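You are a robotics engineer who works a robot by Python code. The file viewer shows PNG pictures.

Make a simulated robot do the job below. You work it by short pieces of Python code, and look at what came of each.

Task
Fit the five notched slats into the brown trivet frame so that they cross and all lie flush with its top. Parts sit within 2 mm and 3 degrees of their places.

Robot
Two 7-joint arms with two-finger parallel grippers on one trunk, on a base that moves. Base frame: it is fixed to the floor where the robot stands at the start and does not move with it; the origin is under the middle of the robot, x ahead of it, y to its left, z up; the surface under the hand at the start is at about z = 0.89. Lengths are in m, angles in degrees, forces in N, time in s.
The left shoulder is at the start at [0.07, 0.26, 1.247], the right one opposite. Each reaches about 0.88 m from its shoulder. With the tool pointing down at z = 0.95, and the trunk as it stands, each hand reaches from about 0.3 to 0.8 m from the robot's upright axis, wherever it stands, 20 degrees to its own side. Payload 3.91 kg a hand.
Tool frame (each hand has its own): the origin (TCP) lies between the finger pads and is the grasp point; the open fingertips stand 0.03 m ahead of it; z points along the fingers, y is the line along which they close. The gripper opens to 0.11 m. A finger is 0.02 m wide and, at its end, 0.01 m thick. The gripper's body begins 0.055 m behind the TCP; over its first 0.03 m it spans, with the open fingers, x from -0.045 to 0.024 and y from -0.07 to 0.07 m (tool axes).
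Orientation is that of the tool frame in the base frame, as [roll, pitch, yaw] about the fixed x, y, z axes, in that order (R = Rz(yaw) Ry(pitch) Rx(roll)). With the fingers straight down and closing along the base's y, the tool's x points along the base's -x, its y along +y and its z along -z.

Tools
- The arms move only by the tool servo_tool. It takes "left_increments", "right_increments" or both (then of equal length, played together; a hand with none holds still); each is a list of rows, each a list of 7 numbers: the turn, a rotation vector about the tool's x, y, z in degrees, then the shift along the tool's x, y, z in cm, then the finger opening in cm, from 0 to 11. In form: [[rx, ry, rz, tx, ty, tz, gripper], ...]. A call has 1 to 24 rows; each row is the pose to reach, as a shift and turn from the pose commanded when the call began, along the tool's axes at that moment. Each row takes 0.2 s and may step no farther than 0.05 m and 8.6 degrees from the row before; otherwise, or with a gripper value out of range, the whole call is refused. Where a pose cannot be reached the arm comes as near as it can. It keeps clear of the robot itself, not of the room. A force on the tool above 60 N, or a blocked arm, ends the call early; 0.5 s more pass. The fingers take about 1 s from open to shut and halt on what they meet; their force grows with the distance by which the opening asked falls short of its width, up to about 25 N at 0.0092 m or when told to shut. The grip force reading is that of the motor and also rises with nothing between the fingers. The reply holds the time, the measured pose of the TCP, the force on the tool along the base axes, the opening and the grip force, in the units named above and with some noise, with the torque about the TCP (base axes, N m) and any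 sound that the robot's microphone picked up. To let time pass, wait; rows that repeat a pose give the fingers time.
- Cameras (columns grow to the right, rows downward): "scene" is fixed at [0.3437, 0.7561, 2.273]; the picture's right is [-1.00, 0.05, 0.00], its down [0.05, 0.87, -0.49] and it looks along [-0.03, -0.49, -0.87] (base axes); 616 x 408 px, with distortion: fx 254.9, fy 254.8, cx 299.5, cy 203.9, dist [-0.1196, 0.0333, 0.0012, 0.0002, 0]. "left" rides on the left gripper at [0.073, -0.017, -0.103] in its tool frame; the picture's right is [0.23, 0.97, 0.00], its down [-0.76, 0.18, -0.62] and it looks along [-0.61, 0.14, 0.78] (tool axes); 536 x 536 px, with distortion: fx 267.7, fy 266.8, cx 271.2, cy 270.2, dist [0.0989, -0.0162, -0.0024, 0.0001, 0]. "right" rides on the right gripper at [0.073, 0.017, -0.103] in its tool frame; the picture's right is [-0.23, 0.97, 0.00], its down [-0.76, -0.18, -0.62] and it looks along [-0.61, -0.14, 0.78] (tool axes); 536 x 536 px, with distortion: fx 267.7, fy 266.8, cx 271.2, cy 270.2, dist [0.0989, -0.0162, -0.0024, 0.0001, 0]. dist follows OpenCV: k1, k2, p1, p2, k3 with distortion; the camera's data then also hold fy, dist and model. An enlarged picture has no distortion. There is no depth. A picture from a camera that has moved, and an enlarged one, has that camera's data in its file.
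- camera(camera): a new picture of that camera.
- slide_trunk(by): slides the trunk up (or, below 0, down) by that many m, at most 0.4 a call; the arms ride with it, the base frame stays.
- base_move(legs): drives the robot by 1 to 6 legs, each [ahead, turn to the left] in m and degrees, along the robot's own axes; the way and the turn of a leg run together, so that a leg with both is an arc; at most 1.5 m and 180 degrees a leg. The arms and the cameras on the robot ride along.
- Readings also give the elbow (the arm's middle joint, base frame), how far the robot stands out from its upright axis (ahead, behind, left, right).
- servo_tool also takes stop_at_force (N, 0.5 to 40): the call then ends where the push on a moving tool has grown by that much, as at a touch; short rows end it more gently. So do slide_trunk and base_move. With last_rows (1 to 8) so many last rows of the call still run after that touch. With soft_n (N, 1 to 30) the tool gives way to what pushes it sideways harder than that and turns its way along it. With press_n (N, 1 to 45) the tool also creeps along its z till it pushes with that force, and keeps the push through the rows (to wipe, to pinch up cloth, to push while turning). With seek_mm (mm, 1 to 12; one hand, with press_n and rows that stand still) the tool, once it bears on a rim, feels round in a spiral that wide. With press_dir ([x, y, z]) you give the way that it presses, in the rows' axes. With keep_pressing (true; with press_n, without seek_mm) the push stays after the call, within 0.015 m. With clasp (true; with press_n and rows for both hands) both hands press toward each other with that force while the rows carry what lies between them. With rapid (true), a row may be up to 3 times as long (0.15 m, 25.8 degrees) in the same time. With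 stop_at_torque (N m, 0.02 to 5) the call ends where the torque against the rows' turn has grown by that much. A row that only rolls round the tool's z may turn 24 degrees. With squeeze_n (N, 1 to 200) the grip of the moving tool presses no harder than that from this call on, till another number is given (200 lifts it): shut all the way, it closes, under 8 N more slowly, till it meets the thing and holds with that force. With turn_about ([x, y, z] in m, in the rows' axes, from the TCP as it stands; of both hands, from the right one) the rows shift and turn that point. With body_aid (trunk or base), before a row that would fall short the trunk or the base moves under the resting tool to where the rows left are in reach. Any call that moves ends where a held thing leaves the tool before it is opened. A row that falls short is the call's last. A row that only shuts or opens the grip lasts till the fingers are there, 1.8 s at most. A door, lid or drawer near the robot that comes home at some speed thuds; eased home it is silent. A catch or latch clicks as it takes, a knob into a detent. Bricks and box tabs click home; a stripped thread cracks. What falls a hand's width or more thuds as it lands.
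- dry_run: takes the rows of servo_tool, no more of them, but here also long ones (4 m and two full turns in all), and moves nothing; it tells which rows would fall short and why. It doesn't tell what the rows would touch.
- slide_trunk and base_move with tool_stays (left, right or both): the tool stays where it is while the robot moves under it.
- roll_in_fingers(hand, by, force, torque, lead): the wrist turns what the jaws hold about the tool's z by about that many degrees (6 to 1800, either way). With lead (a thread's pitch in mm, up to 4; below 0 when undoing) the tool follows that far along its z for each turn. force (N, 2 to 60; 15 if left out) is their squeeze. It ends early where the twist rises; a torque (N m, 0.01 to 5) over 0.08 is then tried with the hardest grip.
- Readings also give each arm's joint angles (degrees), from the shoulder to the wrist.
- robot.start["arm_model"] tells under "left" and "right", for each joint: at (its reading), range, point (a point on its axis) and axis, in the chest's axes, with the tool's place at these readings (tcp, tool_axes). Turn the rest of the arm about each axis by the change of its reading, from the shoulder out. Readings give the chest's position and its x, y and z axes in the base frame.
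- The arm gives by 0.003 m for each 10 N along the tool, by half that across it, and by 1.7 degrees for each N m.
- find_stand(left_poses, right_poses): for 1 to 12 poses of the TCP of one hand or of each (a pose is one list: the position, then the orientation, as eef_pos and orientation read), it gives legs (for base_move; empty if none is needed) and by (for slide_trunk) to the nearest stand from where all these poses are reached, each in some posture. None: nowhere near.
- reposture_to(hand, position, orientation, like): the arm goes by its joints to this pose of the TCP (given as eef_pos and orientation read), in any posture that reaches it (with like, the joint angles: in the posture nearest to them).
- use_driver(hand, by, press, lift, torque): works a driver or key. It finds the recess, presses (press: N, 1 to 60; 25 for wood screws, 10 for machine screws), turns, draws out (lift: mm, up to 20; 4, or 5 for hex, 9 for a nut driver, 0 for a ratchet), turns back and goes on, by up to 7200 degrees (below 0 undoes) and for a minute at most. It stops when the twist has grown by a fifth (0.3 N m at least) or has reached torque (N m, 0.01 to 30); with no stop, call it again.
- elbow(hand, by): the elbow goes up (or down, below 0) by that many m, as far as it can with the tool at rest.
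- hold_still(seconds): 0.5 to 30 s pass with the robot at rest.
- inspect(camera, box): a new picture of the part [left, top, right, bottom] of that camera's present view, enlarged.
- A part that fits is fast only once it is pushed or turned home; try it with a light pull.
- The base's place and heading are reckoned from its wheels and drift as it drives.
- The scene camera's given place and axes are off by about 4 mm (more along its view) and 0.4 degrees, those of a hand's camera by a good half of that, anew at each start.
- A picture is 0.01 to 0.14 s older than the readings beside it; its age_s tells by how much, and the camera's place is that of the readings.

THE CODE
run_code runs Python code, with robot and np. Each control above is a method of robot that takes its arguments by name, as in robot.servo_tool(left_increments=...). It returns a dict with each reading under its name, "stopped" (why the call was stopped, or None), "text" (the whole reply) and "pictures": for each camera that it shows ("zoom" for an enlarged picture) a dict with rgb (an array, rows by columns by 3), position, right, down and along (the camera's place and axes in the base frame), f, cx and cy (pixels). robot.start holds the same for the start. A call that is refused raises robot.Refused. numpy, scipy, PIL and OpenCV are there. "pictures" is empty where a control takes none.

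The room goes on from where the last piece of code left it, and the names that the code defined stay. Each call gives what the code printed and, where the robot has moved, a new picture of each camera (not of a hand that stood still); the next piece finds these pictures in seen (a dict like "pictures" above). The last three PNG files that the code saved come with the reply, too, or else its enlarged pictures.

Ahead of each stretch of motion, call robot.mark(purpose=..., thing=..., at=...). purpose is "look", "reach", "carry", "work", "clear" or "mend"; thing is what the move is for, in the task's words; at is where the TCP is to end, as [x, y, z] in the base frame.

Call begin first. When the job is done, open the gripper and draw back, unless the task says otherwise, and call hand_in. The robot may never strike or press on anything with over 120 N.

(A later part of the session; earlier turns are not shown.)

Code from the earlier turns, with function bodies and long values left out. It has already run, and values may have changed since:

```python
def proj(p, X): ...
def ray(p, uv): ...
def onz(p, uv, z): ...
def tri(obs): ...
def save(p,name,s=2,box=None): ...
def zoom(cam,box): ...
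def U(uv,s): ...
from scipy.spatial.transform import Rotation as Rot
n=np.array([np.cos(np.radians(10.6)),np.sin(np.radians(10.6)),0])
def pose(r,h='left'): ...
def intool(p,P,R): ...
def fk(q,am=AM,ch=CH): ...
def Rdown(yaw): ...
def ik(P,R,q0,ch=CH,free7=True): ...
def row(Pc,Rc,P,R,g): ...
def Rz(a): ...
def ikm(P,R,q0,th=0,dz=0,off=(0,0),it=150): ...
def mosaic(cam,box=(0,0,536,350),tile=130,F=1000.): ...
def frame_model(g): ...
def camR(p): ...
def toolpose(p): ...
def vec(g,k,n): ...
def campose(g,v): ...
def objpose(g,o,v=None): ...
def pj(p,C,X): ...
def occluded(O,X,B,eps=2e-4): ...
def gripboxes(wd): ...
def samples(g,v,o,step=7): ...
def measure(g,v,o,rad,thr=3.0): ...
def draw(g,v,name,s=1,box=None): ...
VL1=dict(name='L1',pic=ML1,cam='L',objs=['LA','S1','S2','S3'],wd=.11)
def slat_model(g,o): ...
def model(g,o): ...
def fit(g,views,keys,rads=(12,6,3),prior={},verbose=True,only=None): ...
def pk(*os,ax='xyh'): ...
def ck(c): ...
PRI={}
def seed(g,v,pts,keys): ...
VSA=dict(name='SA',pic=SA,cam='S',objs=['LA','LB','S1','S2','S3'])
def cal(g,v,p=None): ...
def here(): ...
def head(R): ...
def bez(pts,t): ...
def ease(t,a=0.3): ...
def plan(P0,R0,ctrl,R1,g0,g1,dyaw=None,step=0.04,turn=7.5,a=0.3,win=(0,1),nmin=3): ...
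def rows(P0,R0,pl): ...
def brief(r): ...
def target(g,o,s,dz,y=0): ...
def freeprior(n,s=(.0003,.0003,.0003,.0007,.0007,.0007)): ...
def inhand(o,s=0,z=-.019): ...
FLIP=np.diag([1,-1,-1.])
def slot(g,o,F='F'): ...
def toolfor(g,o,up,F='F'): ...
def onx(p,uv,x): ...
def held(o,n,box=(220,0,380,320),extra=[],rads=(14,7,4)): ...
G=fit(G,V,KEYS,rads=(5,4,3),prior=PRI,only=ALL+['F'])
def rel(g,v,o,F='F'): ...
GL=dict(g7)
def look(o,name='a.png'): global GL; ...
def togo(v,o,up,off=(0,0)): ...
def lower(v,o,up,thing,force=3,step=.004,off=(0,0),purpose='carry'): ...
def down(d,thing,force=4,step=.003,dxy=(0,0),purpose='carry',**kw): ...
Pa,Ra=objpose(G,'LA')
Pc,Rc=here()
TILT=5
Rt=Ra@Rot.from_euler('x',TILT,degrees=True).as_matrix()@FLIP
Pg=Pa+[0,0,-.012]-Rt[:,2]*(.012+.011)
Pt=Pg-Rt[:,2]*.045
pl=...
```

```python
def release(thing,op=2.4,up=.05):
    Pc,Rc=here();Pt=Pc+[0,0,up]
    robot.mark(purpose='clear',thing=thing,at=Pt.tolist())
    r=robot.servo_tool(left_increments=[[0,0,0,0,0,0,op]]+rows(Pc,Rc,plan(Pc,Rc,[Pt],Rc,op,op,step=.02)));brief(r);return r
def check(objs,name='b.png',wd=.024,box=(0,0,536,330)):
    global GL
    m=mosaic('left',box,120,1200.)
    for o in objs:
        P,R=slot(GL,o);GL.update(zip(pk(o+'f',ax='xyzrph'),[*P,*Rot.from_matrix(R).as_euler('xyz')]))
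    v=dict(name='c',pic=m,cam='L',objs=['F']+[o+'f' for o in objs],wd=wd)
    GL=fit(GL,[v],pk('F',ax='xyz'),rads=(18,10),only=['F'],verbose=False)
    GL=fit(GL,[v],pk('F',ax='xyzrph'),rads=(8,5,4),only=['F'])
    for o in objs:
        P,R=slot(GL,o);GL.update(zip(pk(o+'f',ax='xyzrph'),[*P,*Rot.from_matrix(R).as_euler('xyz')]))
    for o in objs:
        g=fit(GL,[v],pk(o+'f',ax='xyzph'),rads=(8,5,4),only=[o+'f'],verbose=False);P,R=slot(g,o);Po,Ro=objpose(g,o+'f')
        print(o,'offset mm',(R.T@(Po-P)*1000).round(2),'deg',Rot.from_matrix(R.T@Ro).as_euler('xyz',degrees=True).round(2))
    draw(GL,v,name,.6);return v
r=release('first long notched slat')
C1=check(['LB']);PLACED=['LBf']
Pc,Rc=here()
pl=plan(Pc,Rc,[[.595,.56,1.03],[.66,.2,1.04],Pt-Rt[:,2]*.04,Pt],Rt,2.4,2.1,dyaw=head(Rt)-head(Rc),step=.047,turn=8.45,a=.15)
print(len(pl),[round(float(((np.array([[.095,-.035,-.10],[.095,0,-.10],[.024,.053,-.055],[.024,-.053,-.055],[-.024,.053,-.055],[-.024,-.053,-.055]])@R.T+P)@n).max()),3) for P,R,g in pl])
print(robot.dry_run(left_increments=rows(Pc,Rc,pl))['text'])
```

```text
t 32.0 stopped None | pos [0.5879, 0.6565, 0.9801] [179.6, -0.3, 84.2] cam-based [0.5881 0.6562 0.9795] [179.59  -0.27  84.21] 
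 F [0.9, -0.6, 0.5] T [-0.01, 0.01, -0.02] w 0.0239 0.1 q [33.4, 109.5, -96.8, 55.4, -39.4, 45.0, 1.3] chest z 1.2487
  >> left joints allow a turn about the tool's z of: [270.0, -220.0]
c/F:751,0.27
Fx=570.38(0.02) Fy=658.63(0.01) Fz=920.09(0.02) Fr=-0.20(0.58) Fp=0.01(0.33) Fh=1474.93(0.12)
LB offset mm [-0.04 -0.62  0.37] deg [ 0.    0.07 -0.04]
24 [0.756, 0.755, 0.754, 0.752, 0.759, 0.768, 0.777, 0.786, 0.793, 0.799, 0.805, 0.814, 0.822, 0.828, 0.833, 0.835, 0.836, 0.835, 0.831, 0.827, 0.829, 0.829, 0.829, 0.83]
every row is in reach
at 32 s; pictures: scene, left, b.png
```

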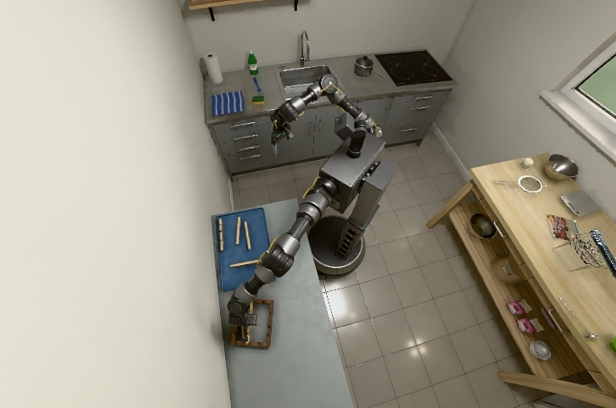

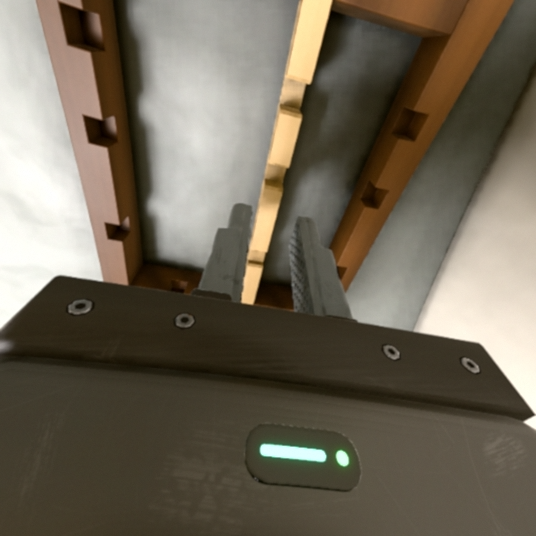

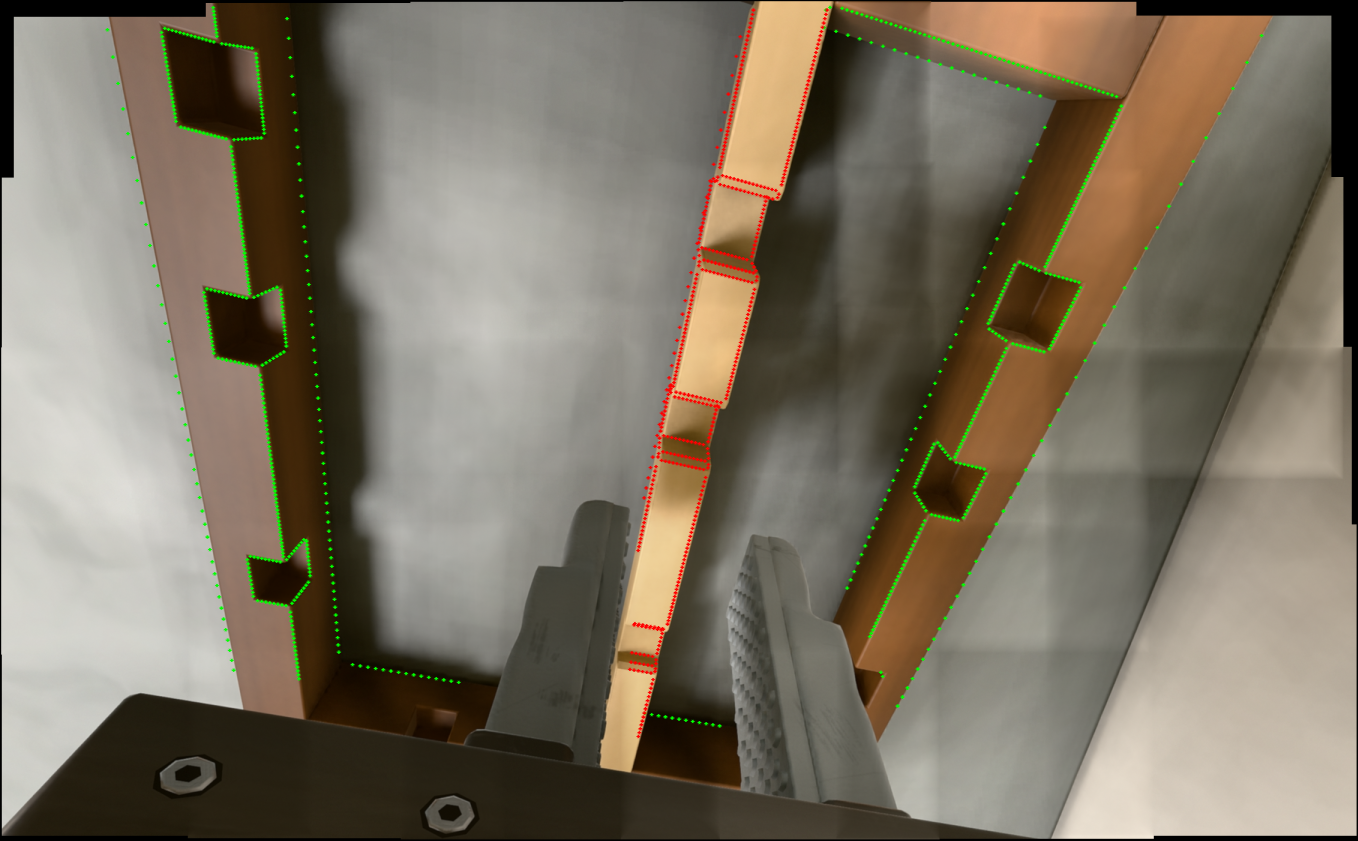

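```python
HULL=np.array([[.095,-.035,-.10],[.095,0,-.10],[.024,.053,-.055],[.024,-.053,-.055],[-.024,.053,-.055],[-.024,-.053,-.055]])
def wallmax(pl,extra=None):
    Hh=HULL if extra is None else np.r_[HULL,extra]
    return [round(float(((Hh@R.T+P)@n).max()),3) for P,R,g in pl]
pl=plan(Pc,Rc,[[.59,.56,1.03],[.60,.2,1.04],Pt-Rt[:,2]*.04-[.02,0,0],Pt],Rt,2.4,2.1,dyaw=head(Rt)-head(Rc),step=.048,turn=8.45,a=.15)
print(len(pl),wallmax(pl))
d=robot.dry_run(left_increments=rows(Pc,Rc,pl))['text'];print(d)
def see(o,wd,name='a.png',box=(160,0,420,320),others=[]):
    m=mosaic('left',box,110,1200.);v=dict(name='s',pic=m,cam='L',objs=[o]+others,wd=wd)
    g=fit(G,[v],pk(o,ax='xy'),rads=(25,14),only=[o],verbose=False);g[o+'z']=G['zs']
    g=fit(g,[v],pk(o,ax='xyzh'),rads=(10,6,4),only=[o],prior={o+'z':(G['zs'],.0007)});draw(g,v,name,.7);return v,g
if d.startswith('every'):
    robot.mark(purpose='reach',thing='second long notched slat',at=Pt.tolist())
    r=robot.servo_tool(left_increments=rows(Pc,Rc,pl));brief(r)
    VA,gA=see('LA',.021,box=(60,0,536,320),others=['S1'])
    save(zoom('scene',[195,190,275,260]),'b.png',2)
```

```text
24 [0.756, 0.755, 0.752, 0.748, 0.751, 0.756, 0.762, 0.766, 0.77, 0.774, 0.778, 0.786, 0.794, 0.8, 0.806, 0.811, 0.815, 0.817, 0.817, 0.818, 0.824, 0.826, 0.829, 0.83]
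every row is in reach
t 37.1 stopped None | pos [0.761, 0.179, 0.9726] [-175.1, 0.2, -81.8] cam-based [0.7605 0.1781 0.9727] [-175.15    0.09  -81.9 ] 
 F [0.2, 0.0, 0.2] T [0.01, 0.01, -0.01] w 0.0209 0.1 q [-47.5, 132.6, -6.3, 89.2, -27.3, 23.1, -98.0] chest z 1.2487
  >> left joints allow a turn about the tool's z of: [90.0, -290.0]
s/LA:458,0.12
LAx=768.88(0.01) LAy=174.91(0.01) LAz=916.94(0.06) LAh=-1430.67(0.20)
at 37 s; pictures: scene, left, a.png, b.png
```

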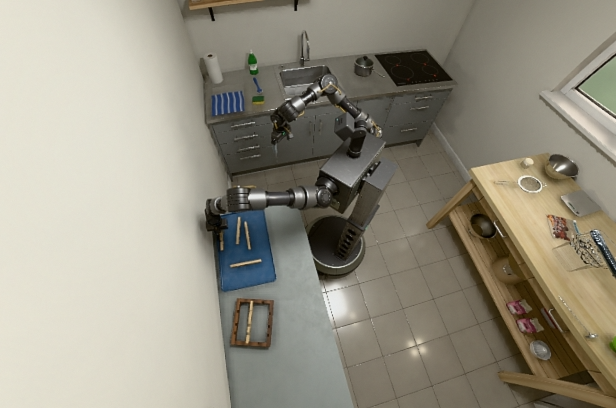

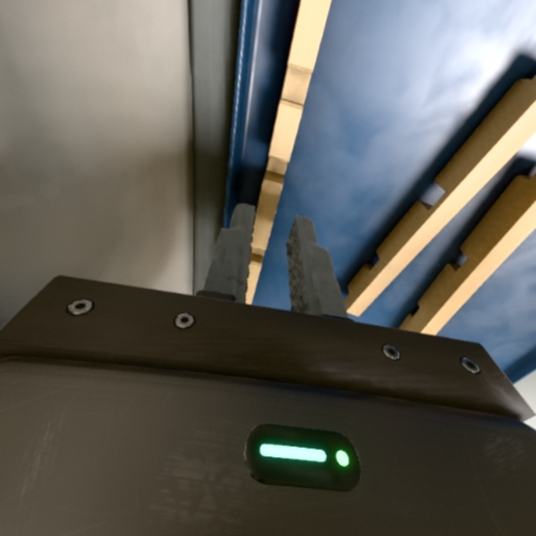

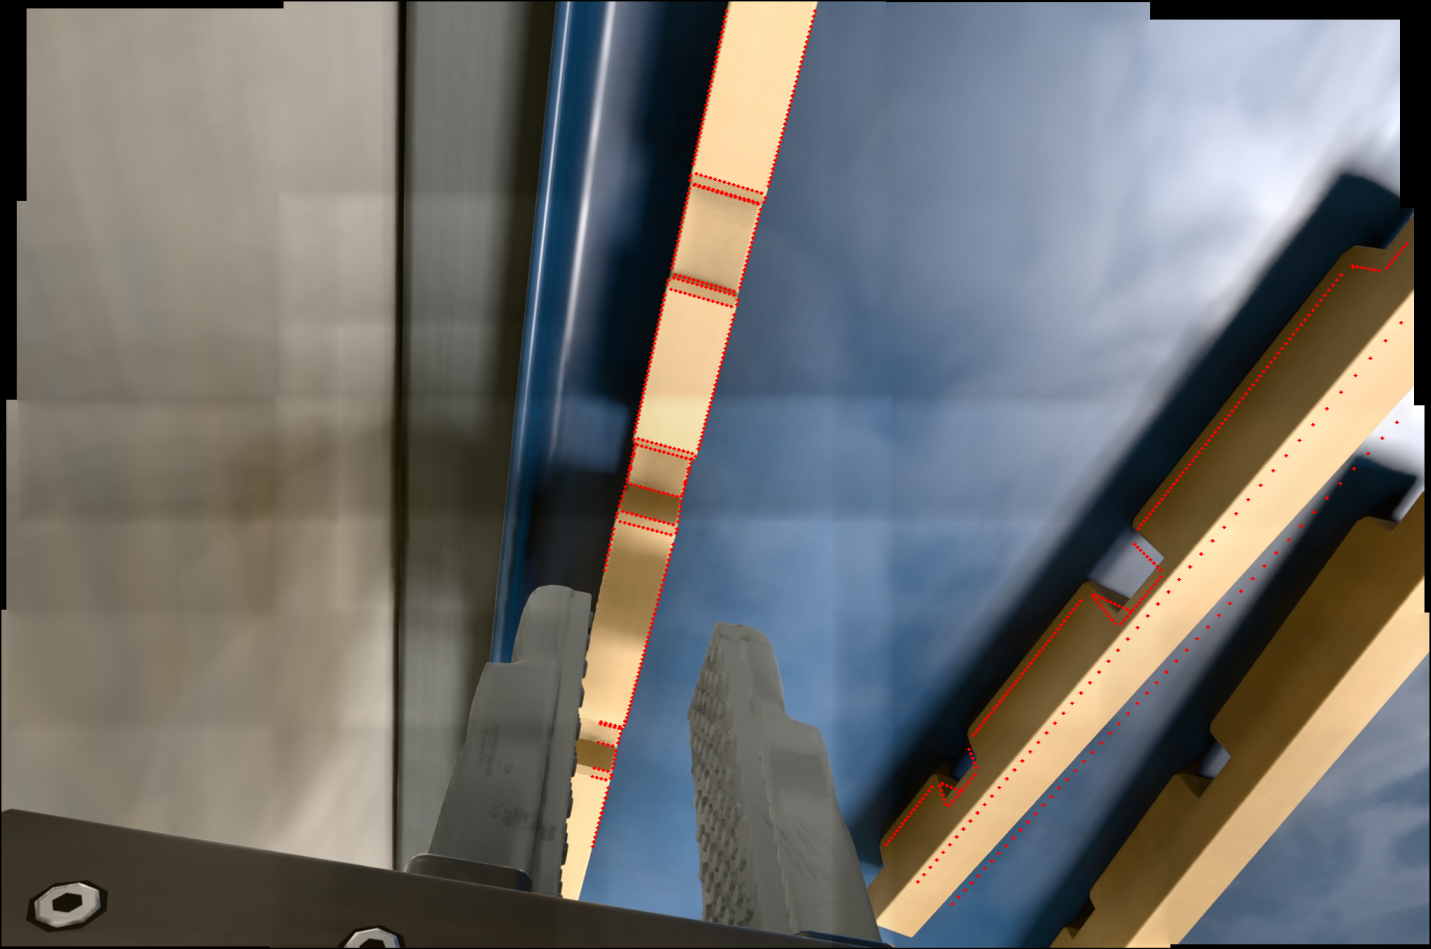

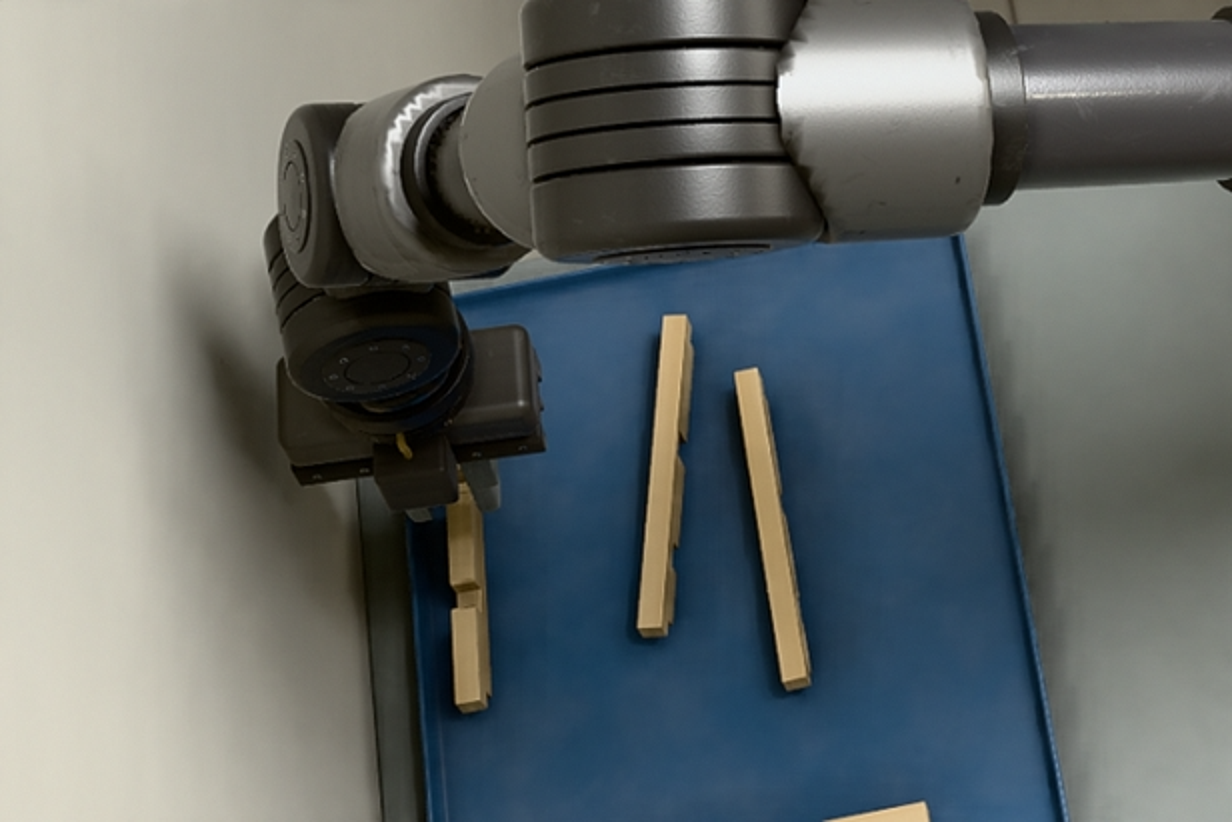

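```python
Pa,Ra=objpose(gA,'LA');Pc,Rc=toolpose(VA['pic'])
print('rim',(onz(cal(gA,VA),U([(517,600),(499,600)],.7),.905)-Pa)@Ra,'edge/wall',(onz(cal(gA,VA),U([(403,600),(394,600)],.7),.8905)-Pa)@Ra)
Rt=Ra@Rot.from_euler('x',TILT,degrees=True).as_matrix()@FLIP
Pg=Pa+[0,0,-.010]-Rt[:,2]*(.010+.0115)-Ra[:,1]*.0006
pl=plan(Pc,Rc,[Pg-Rt[:,2]*.035,Pg-Rt[:,2]*.03,Pg],Rt,2.1,2.1,step=.012)
robot.mark(purpose='reach',thing='second long notched slat',at=Pg.tolist())
r=robot.servo_tool(left_increments=rows(Pc,Rc,pl),stop_at_force=5);brief(r)
VA,gA=see('LA',.021);Pa,Ra=objpose(gA,'LA');Pc,Rc=toolpose(VA['pic']);e=Rc.T@(Pa+[0,0,-.01]-Pc);print('slat mid in tool',e)
if r['stopped'] is None and abs(e[1]+.0006)<.0015:
    r=robot.servo_tool(left_increments=[[0,0,0,0,0,0,0]]);brief(r)
    inhand('LA',0,-.0115);PRI['LA_tr']=(0,.03)
    v=held('LA','h',box=(180,0,380,320));draw(G,v,'a.png',.8)
```

```text
rim [[-0.0177  0.0238 -0.0119]
 [-0.0188  0.0278 -0.0119]] edge/wall [[-0.0326  0.0532 -0.0264]
 [-0.0332  0.0554 -0.0264]]
t 39.7 stopped None | pos [0.7668, 0.1743, 0.9299] [-175.2, 0.1, -81.8] cam-based [0.7681 0.1746 0.9287] [-175.2     0.06  -81.9 ] 
 F [-0.2, -0.3, -0.9] T [-0.01, 0.0, -0.02] w 0.0209 0.0 q [-56.1, 132.0, -2.8, 85.4, -24.0, 21.4, -96.9] chest z 1.2487
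  >> left joints allow a turn about the tool's z of: [90.0, -280.0]
s/LA:507,0.24
LAx=770.08(0.01) LAy=175.90(0.01) LAz=916.63(0.05) LAh=-1432.39(0.20)
slat mid in tool [-0.001  -0.0003  0.0222]
t 40.2 stopped None | pos [0.7668, 0.1747, 0.9297] [-174.9, 0.1, -82.1] cam-based [0.7663 0.1734 0.929 ] [-175.01    0.11  -82.09] 
 F [-0.5, -0.7, 0.9] T [0.09, 0.02, 0.01] w 0.0113 25.0 q [-55.9, 132.0, -2.9, 85.6, -24.0, 21.1, -97.1] chest z 1.2487
  >> left_mean force: [-0.62, -0.02, 1.03]
  >> left joints allow a turn about the tool's z of: [90.0, -280.0]
h/LA_t:422,0.29
LA_tx=-1.08(0.02) LA_ty=0.54(0.02) LA_tz=-12.50(0.06) LA_tr=10.37(0.97) LA_tp=14.02(1.86) LA_th=2.37(0.38)
at 40 s; pictures: scene, left, a.png
```

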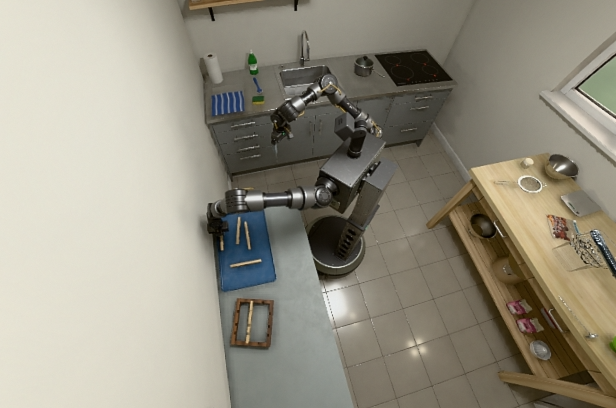

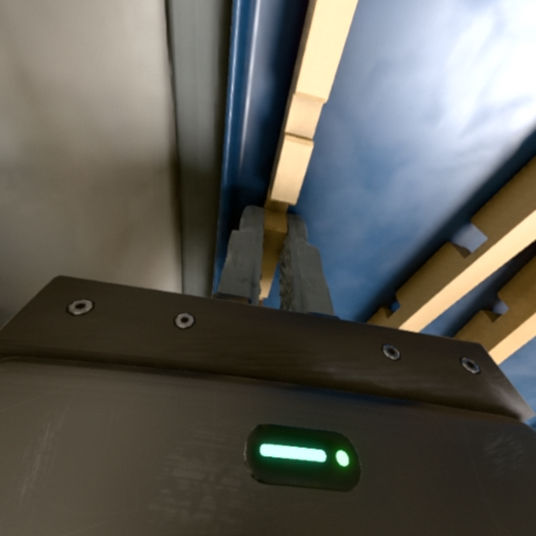

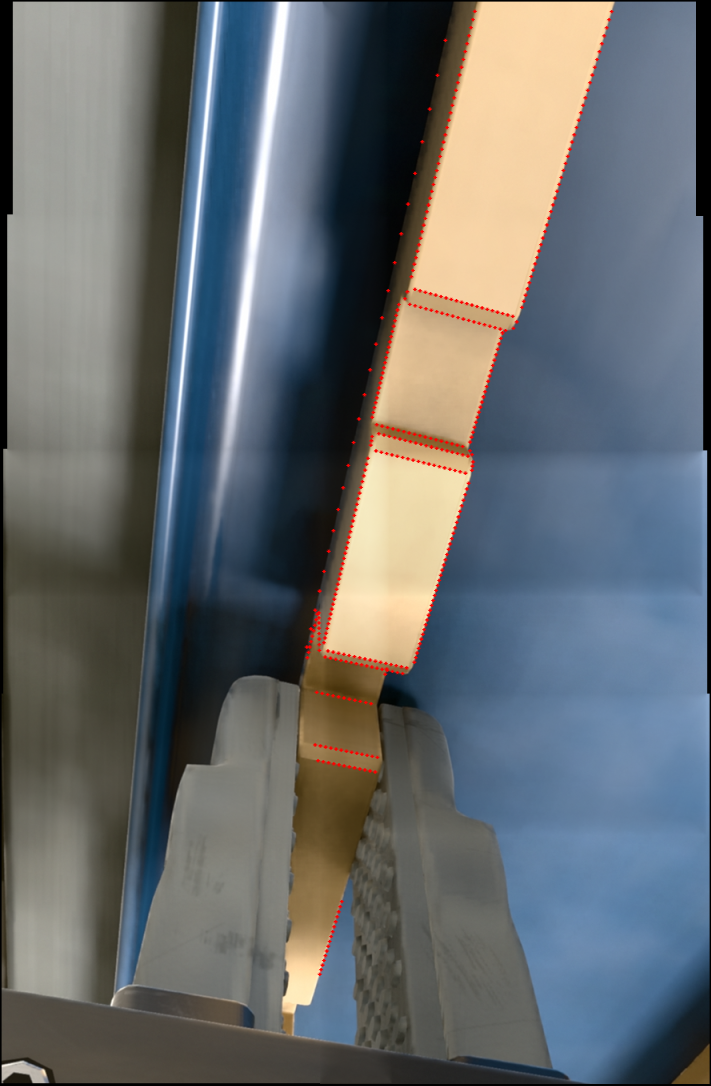

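```python
def pitchprior(o,Rgrip):
    # the slat lay level when gripped
    PRI[o+'_tp']=(float(np.arcsin(Rgrip[2,0])),.0006);PRI[o+'_tr']=(.005,.003);print('pitch prior',PRI[o+'_tp'])
Pc,Rc=here();pitchprior('LA',Rc)
G=fit(G,[v],pk('LA_t',ax='xyzrph'),rads=(6,4),prior=PRI,only=['LA_t'])
for k in 'xyzrph': GL['LA_t'+k]=G['LA_t'+k]
FR=dict(Fx=.5702,Fy=.6590,Fz=.9199,Fr=0.,Fp=0.,Fh=1.4742)
Pt,Rt=toolfor(dict(GL,**FR),'LA',.029)
def runplan(Pc,Rc,pl,purpose,thing,split=None):
    parts=[pl] if len(pl)<=24 else [pl[:split or len(pl)-24],pl[split or len(pl)-24:]]
    k=2 if len(pl)>24 else 1
    d=robot.dry_run(left_increments=rows(Pc,Rc,pl[::-1][::k][::-1]))['text'];print(d)
    if not d.startswith('every'): return None
    robot.mark(purpose=purpose,thing=thing,at=np.array(pl[-1][0]).tolist())
    for p in parts:
        r=robot.servo_tool(left_increments=rows(Pc,Rc,p));Pc,Rc=p[-1][:2]
        if r['stopped']: break
    brief(r);return r
Pm=Pc-Rc[:,2]*.05+[-.012,0,0]
pl1=plan(Pc,Rc,[Pc-Rc[:,2]*.035,Pm],Rc,0,0,step=.016)
pl2=plan(Pm,Rc,[Pm+[-.09,0,.03],[.58,.25,1.02],[.53,.5,1.02],Pt+[0,0,.05],Pt],Rt,0,0,dyaw=head(Rt)-head(Rc),step=.048,turn=8.45,a=.15)
SL=np.array([[.1,0,.036],[-.1,0,.036]])
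print(len(pl1),len(pl2),wallmax(pl1+pl2,SL));print([round(float((SL@R.T+P)[:,2].min()),3) for P,R,g in pl1+pl2])
if len(pl2)<=24 and max(wallmax(pl2,SL))<.83:
    r=runplan(Pc,Rc,pl1+pl2,'carry','second long notched slat',split=len(pl1))
    if r and not r['stopped']:
        GL.update(FR);v=look('LA')
```

```text
pitch prior (-0.001866927150494295, 0.0006)
h/LA_t:432,0.48
LA_tx=-1.01(0.02) LA_ty=0.50(0.02) LA_tz=-12.68(0.06) LA_tr=7.90(0.91) LA_tp=-1.14(0.58) LA_th=5.02(0.30)
6 24 [0.834, 0.832, 0.829, 0.824, 0.82, 0.818, 0.815, 0.806, 0.794, 0.778, 0.77, 0.765, 0.759, 0.755, 0.75, 0.745, 0.739, 0.734, 0.732, 0.729, 0.726, 0.723, 0.718, 0.712, 0.705, 0.697, 0.699, 0.7, 0.7, 0.699]
[0.898, 0.91, 0.923, 0.934, 0.941, 0.943, 0.944, 0.947, 0.951, 0.957, 0.962, 0.966, 0.97, 0.973, 0.975, 0.977, 0.977, 0.978, 0.977, 0.976, 0.974, 0.971, 0.967, 0.962, 0.956, 0.948, 0.939, 0.932, 0.927, 0.925]
every row is in reach
t 47.8 stopped None | pos [0.5296, 0.6648, 0.9591] [179.6, 0.3, 84.3] cam-based [0.5298 0.6655 0.9592] [179.52   0.25  84.21] 
 F [0.6, -0.1, -0.6] T [-0.04, 0.02, -0.02] w 0.0111 25.3 q [44.3, 115.3, -109.3, 65.5, -34.3, 39.0, 1.8] chest z 1.2491
  >> left joints allow a turn about the tool's z of: [240.0, -200.0]
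v/LA_t:425,0.17 v/F:836,0.37
Fx=571.08(0.01) Fy=660.31(0.01) Fz=920.27(0.02) Fr=-2.37(0.29) Fp=0.33(0.30) Fh=1475.98(0.12) LA_tx=-0.99(0.01) LA_ty=0.55(0.02) LA_tz=-12.50(0.05) LA_tr=6.48(0.92) LA_tp=-1.58(0.57) LA_th=4.45(0.28)
offset from seat mm [ 0.23  0.14 26.49] deg [ 0.03  0.14 -0.1 ] tab ends [[0.2, 0.32, 26.74], [0.19, -0.03, 26.25]]
at 48 s; pictures: scene, left, a.png
```

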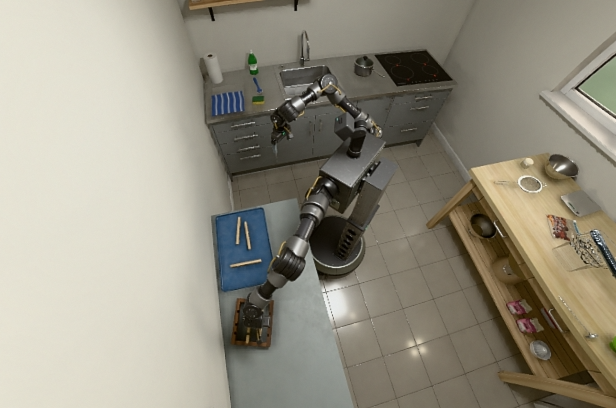

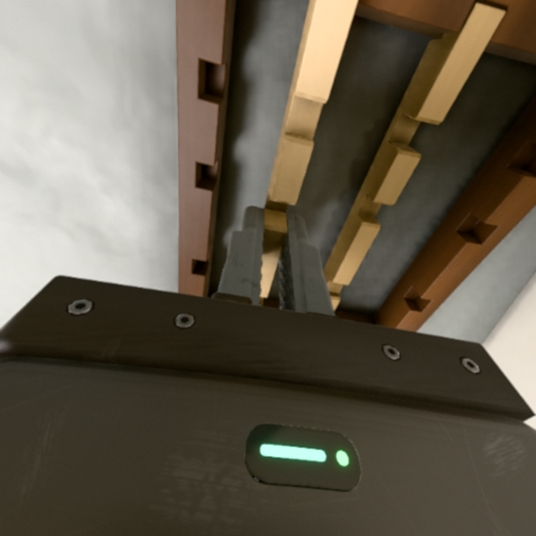

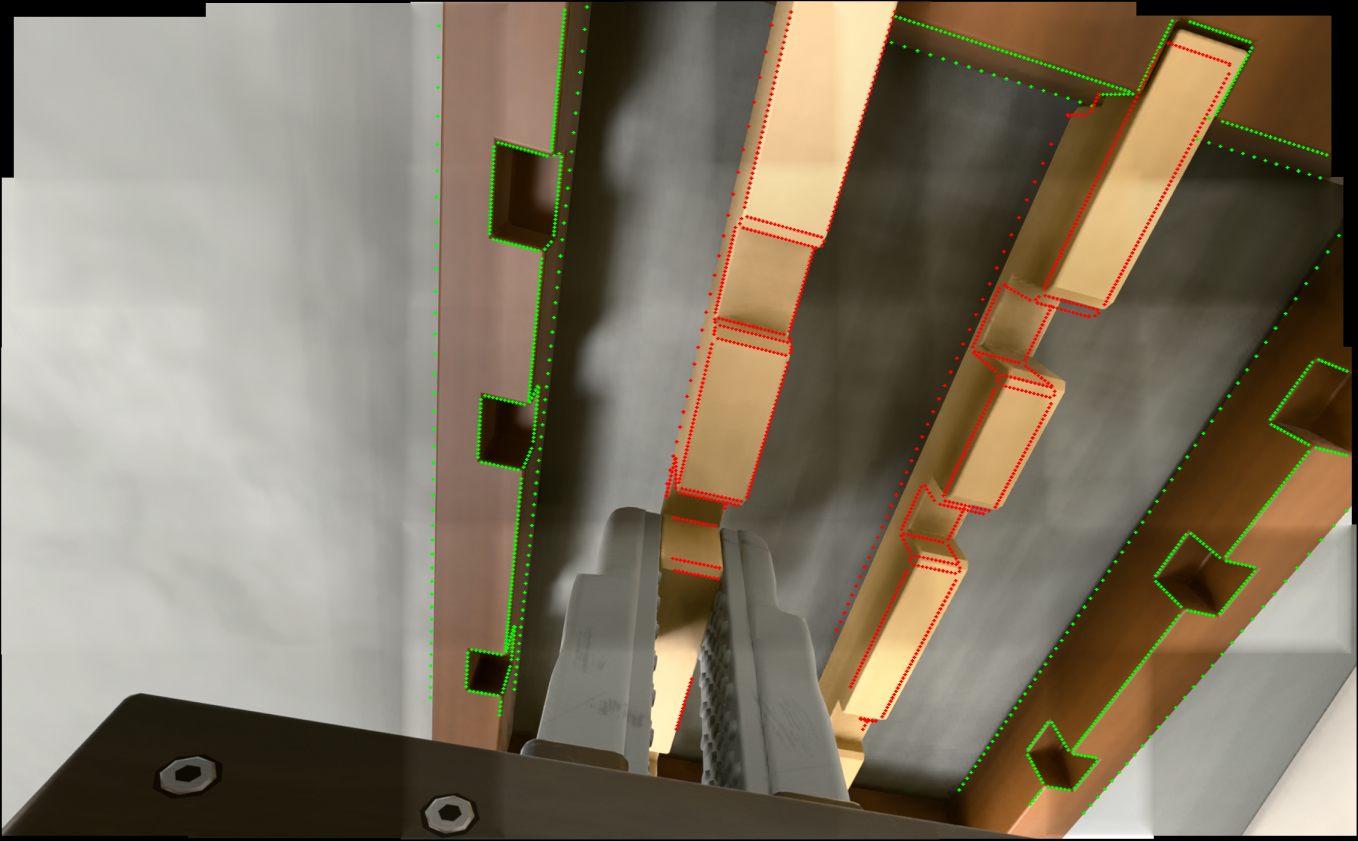

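```python
r=down(.028,'second long notched slat',force=5,step=.004,dxy=(.0003,-.0002))
v=look('LA')
```

```text
t 50.4 stopped None | pos [0.5294, 0.6644, 0.9335] [179.6, 0.3, 84.3] cam-based [0.5297 0.6635 0.933 ] [179.62   0.3   84.14] 
 F [-0.5, 1.0, 1.3] T [-0.11, -0.02, -0.01] w 0.0111 25.0 q [48.4, 112.9, -114.6, 64.0, -32.1, 38.0, 2.8] chest z 1.2491
  >> left joints allow a turn about the tool's z of: [240.0, -210.0]
v/LA_t:432,0.13 v/F:601,0.34
Fx=570.45(0.01) Fy=658.53(0.01) Fz=920.02(0.02) Fr=-0.07(0.34) Fp=0.91(0.39) Fh=1474.91(0.14) LA_tx=-0.97(0.01) LA_ty=0.56(0.02) LA_tz=-12.49(0.05) LA_tr=5.87(0.99) LA_tp=-1.72(0.56) LA_th=4.70(0.27)
offset from seat mm [ 0.03 -0.24  0.5 ] deg [-0.04  0.16 -0.09] tab ends [[-0.01, -0.09, 0.77], [-0.01, -0.4, 0.23]]
at 50 s; pictures: scene, left, a.png
```

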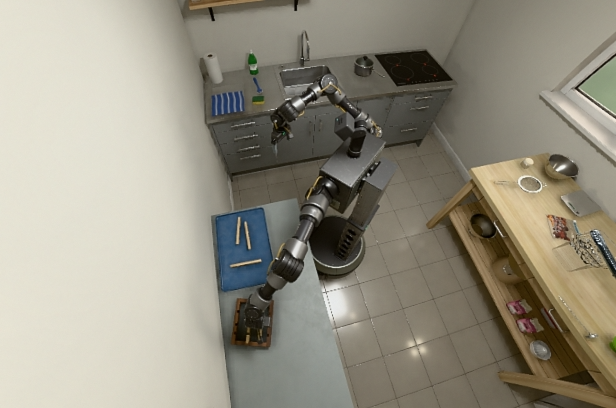

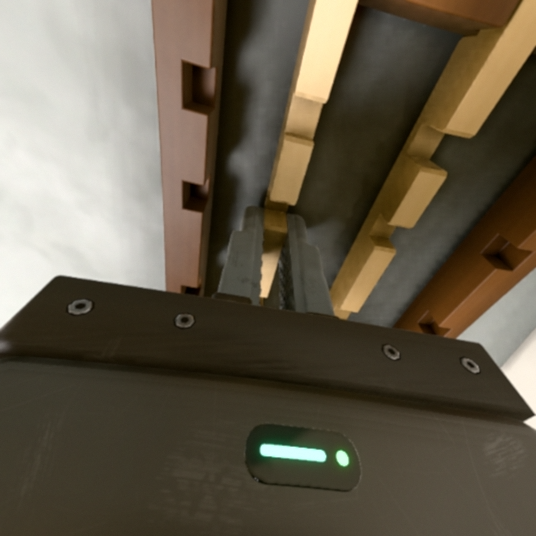

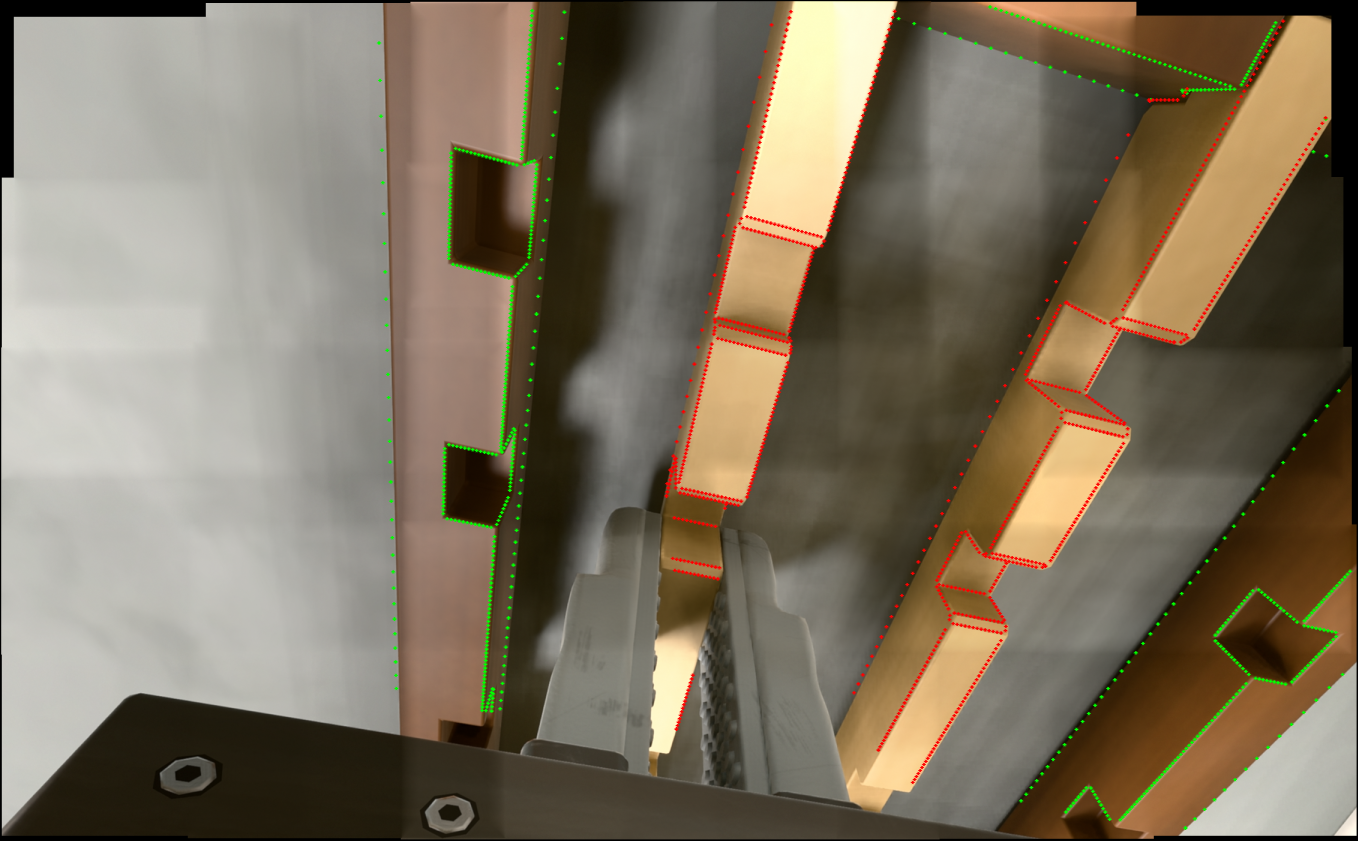

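```python
r=release('second long notched slat')
C2=check(['LB','LA']);PLACED=['LBf','LAf']
SG=.006
def hover(o,thing):
    Pc,Rc=here();Pt,Rt=target(G,o,SG,.055)
    d=Pt-Pc
    pl=plan(Pc,Rc,[Pc+d*.15+[0,0,.035],Pt-d*.1+[0,0,.045],Pt],Rt,2.4,2.4,step=.046,turn=8,a=.25)
    print(len(pl),max(wallmax(pl)))
    return runplan(Pc,Rc,pl,'reach',thing)
r=hover('S3','first short notched slat')
VA,gA=see('S3',.024)
```

```text
t 52.0 stopped None | pos [0.5295, 0.6641, 0.9839] [179.6, 0.3, 84.3] cam-based [0.5292 0.6637 0.9823] [179.67   0.18  84.1 ] 
 F [0.5, -0.2, -0.6] T [0.0, 0.01, -0.05] w 0.0242 0.1 q [40.7, 117.3, -105.3, 66.4, -35.8, 40.6, 1.3] chest z 1.2491
  >> left joints allow a turn about the tool's z of: [250.0, -200.0]
c/F:887,0.36
Fx=570.25(0.01) Fy=658.71(0.01) Fz=919.21(0.03) Fr=0.01(0.39) Fp=-1.18(0.31) Fh=1474.07(0.13)
LB offset mm [-0.04 -0.36  0.56] deg [-0.    0.21 -0.14]
LA offset mm [ 0.17 -0.25  0.44] deg [-0.    0.08 -0.05]
13 0.772
every row is in reach
t 55.3 stopped None | pos [0.6213, 0.3574, 0.9725] [-180.0, -0.1, 9.0] cam-based [0.6218 0.3566 0.9727] [-179.95   -0.1     8.91] 
 F [-0.3, -0.6, 0.7] T [0.0, -0.02, -0.01] w 0.0242 0.1 q [8.3, 115.2, -49.6, 106.5, -45.2, 13.5, -32.0] chest z 1.2483
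  >> left joints allow a turn about the tool's z of: [150.0, -210.0]
s/S3:252,0.26
S3x=617.06(0.02) S3y=354.58(0.02) S3z=916.63(0.22) S3h=150.19(0.27)
at 55 s; pictures: scene, left, b.png, a.png
```

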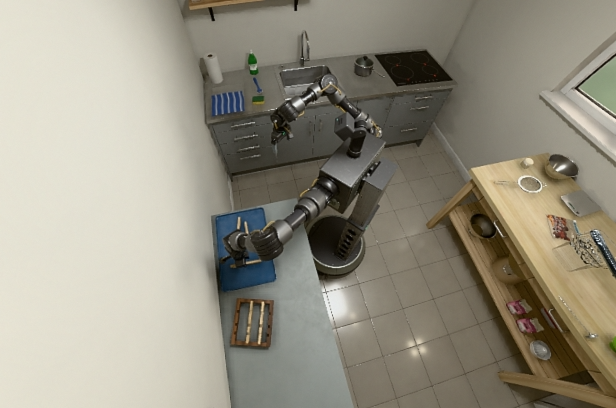

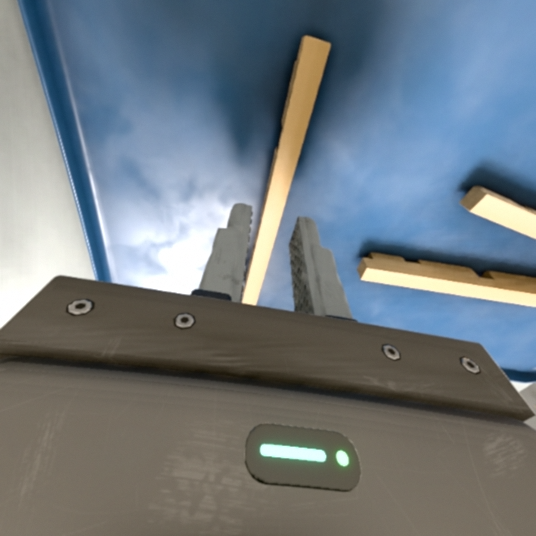

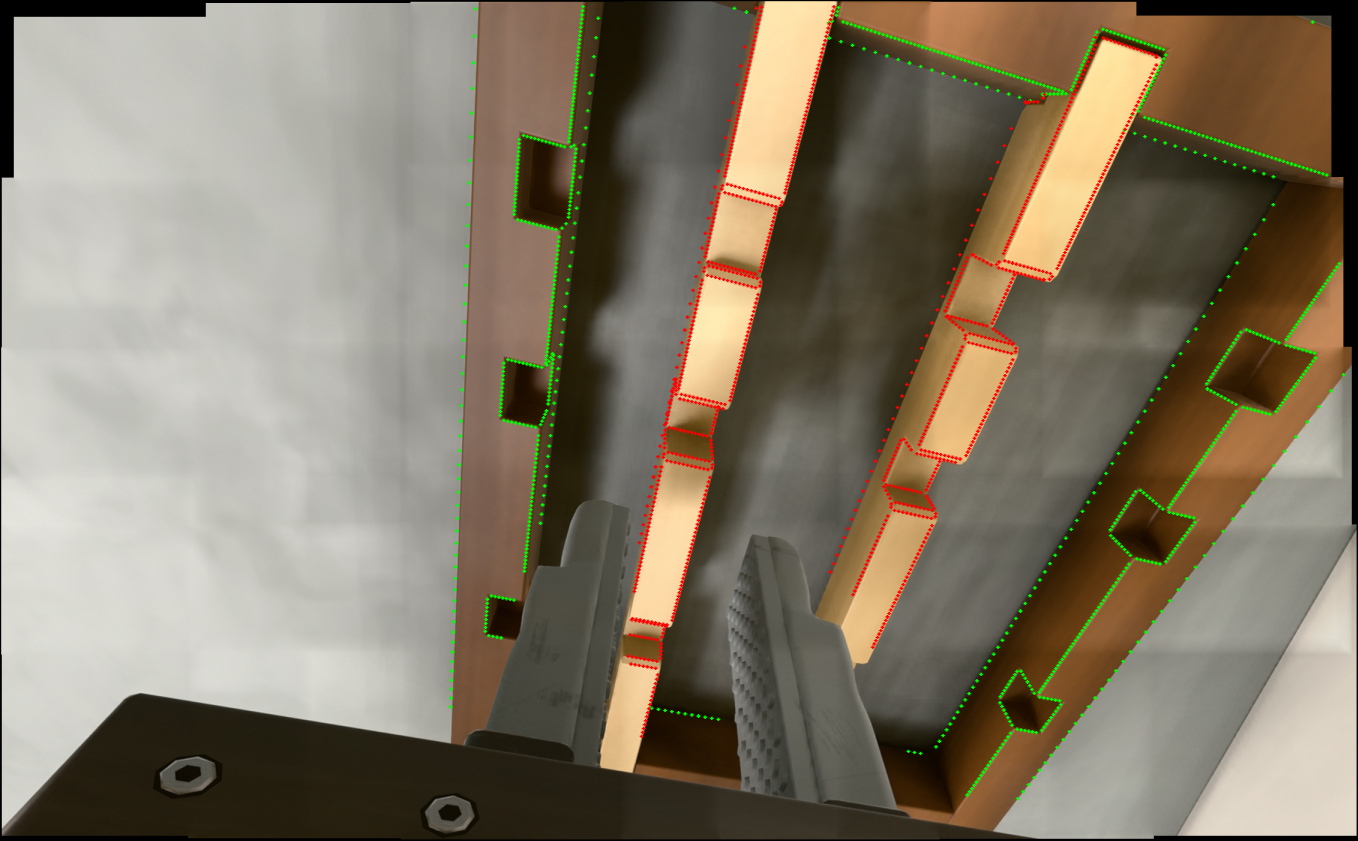

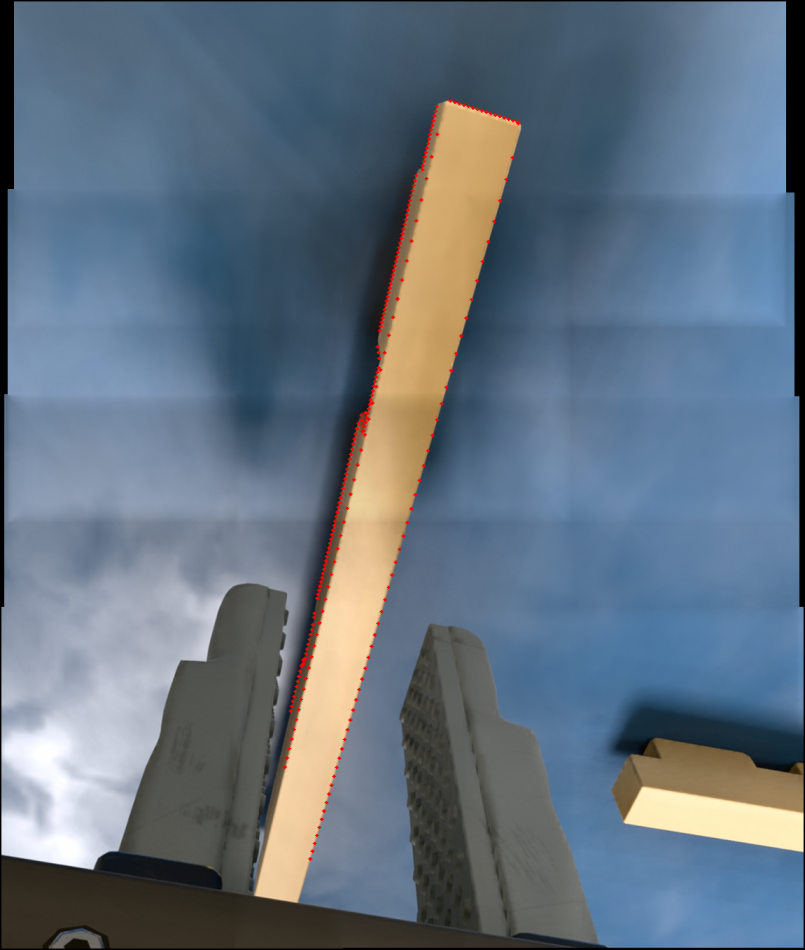

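```python
def grab(o,v,g,thing):
    Pc,Rc=toolpose(v['pic']);Pt,Rt=target(g,o,SG,.0115,-.0005)
    rw=rows(Pc,Rc,plan(Pc,Rc,[Pt+[0,0,.035],Pt+[0,0,.028],Pt],Rt,2.4,2.4,step=.016,win=(0,.6)));rw.append(rw[-1][:6]+[0.])
    robot.mark(purpose='reach',thing=thing,at=Pt.tolist())
    r=robot.servo_tool(left_increments=rw);brief(r)
    Pc,Rc=here();z=.9167-(Pc[2]+r['left_eef_pos'][2])/2
    inhand(o,SG,z);pitchprior(o,Rc);PRI[o+'_tz']=(z,.0001);print('z prior',z)
    v=held(o,'h',box=(180,0,380,320));draw(G,v,'a.png',.8)
    for k in 'xyzrph': GL[o+'_t'+k]=G[o+'_t'+k]
    return r
r=grab('S3',VA,gA,'first short notched slat')
```

```text
t 57.1 stopped None | pos [0.6231, 0.3554, 0.9281] [-179.9, 0.0, 8.5] cam-based [0.6218 0.3563 0.9276] [179.99  -0.06   8.36] 
 F [0.4, 0.4, -0.1] T [0.01, -0.01, 0.04] w 0.0108 24.6 q [6.2, 109.7, -50.2, 104.2, -43.7, 9.3, -33.3] chest z 1.2483
  >> left joints allow a turn about the tool's z of: [150.0, -210.0]
pitch prior (0.0010083487467155404, 0.0006)
z prior -0.011163945035647771
h/S3_t:196,0.18
S3_tx=-4.54(0.01) S3_ty=0.59(0.03) S3_tz=-11.29(0.09) S3_tr=1.15(0.92) S3_tp=1.12(0.59) S3_th=3.10(0.43)
at 57 s; pictures: scene, left, a.png
```

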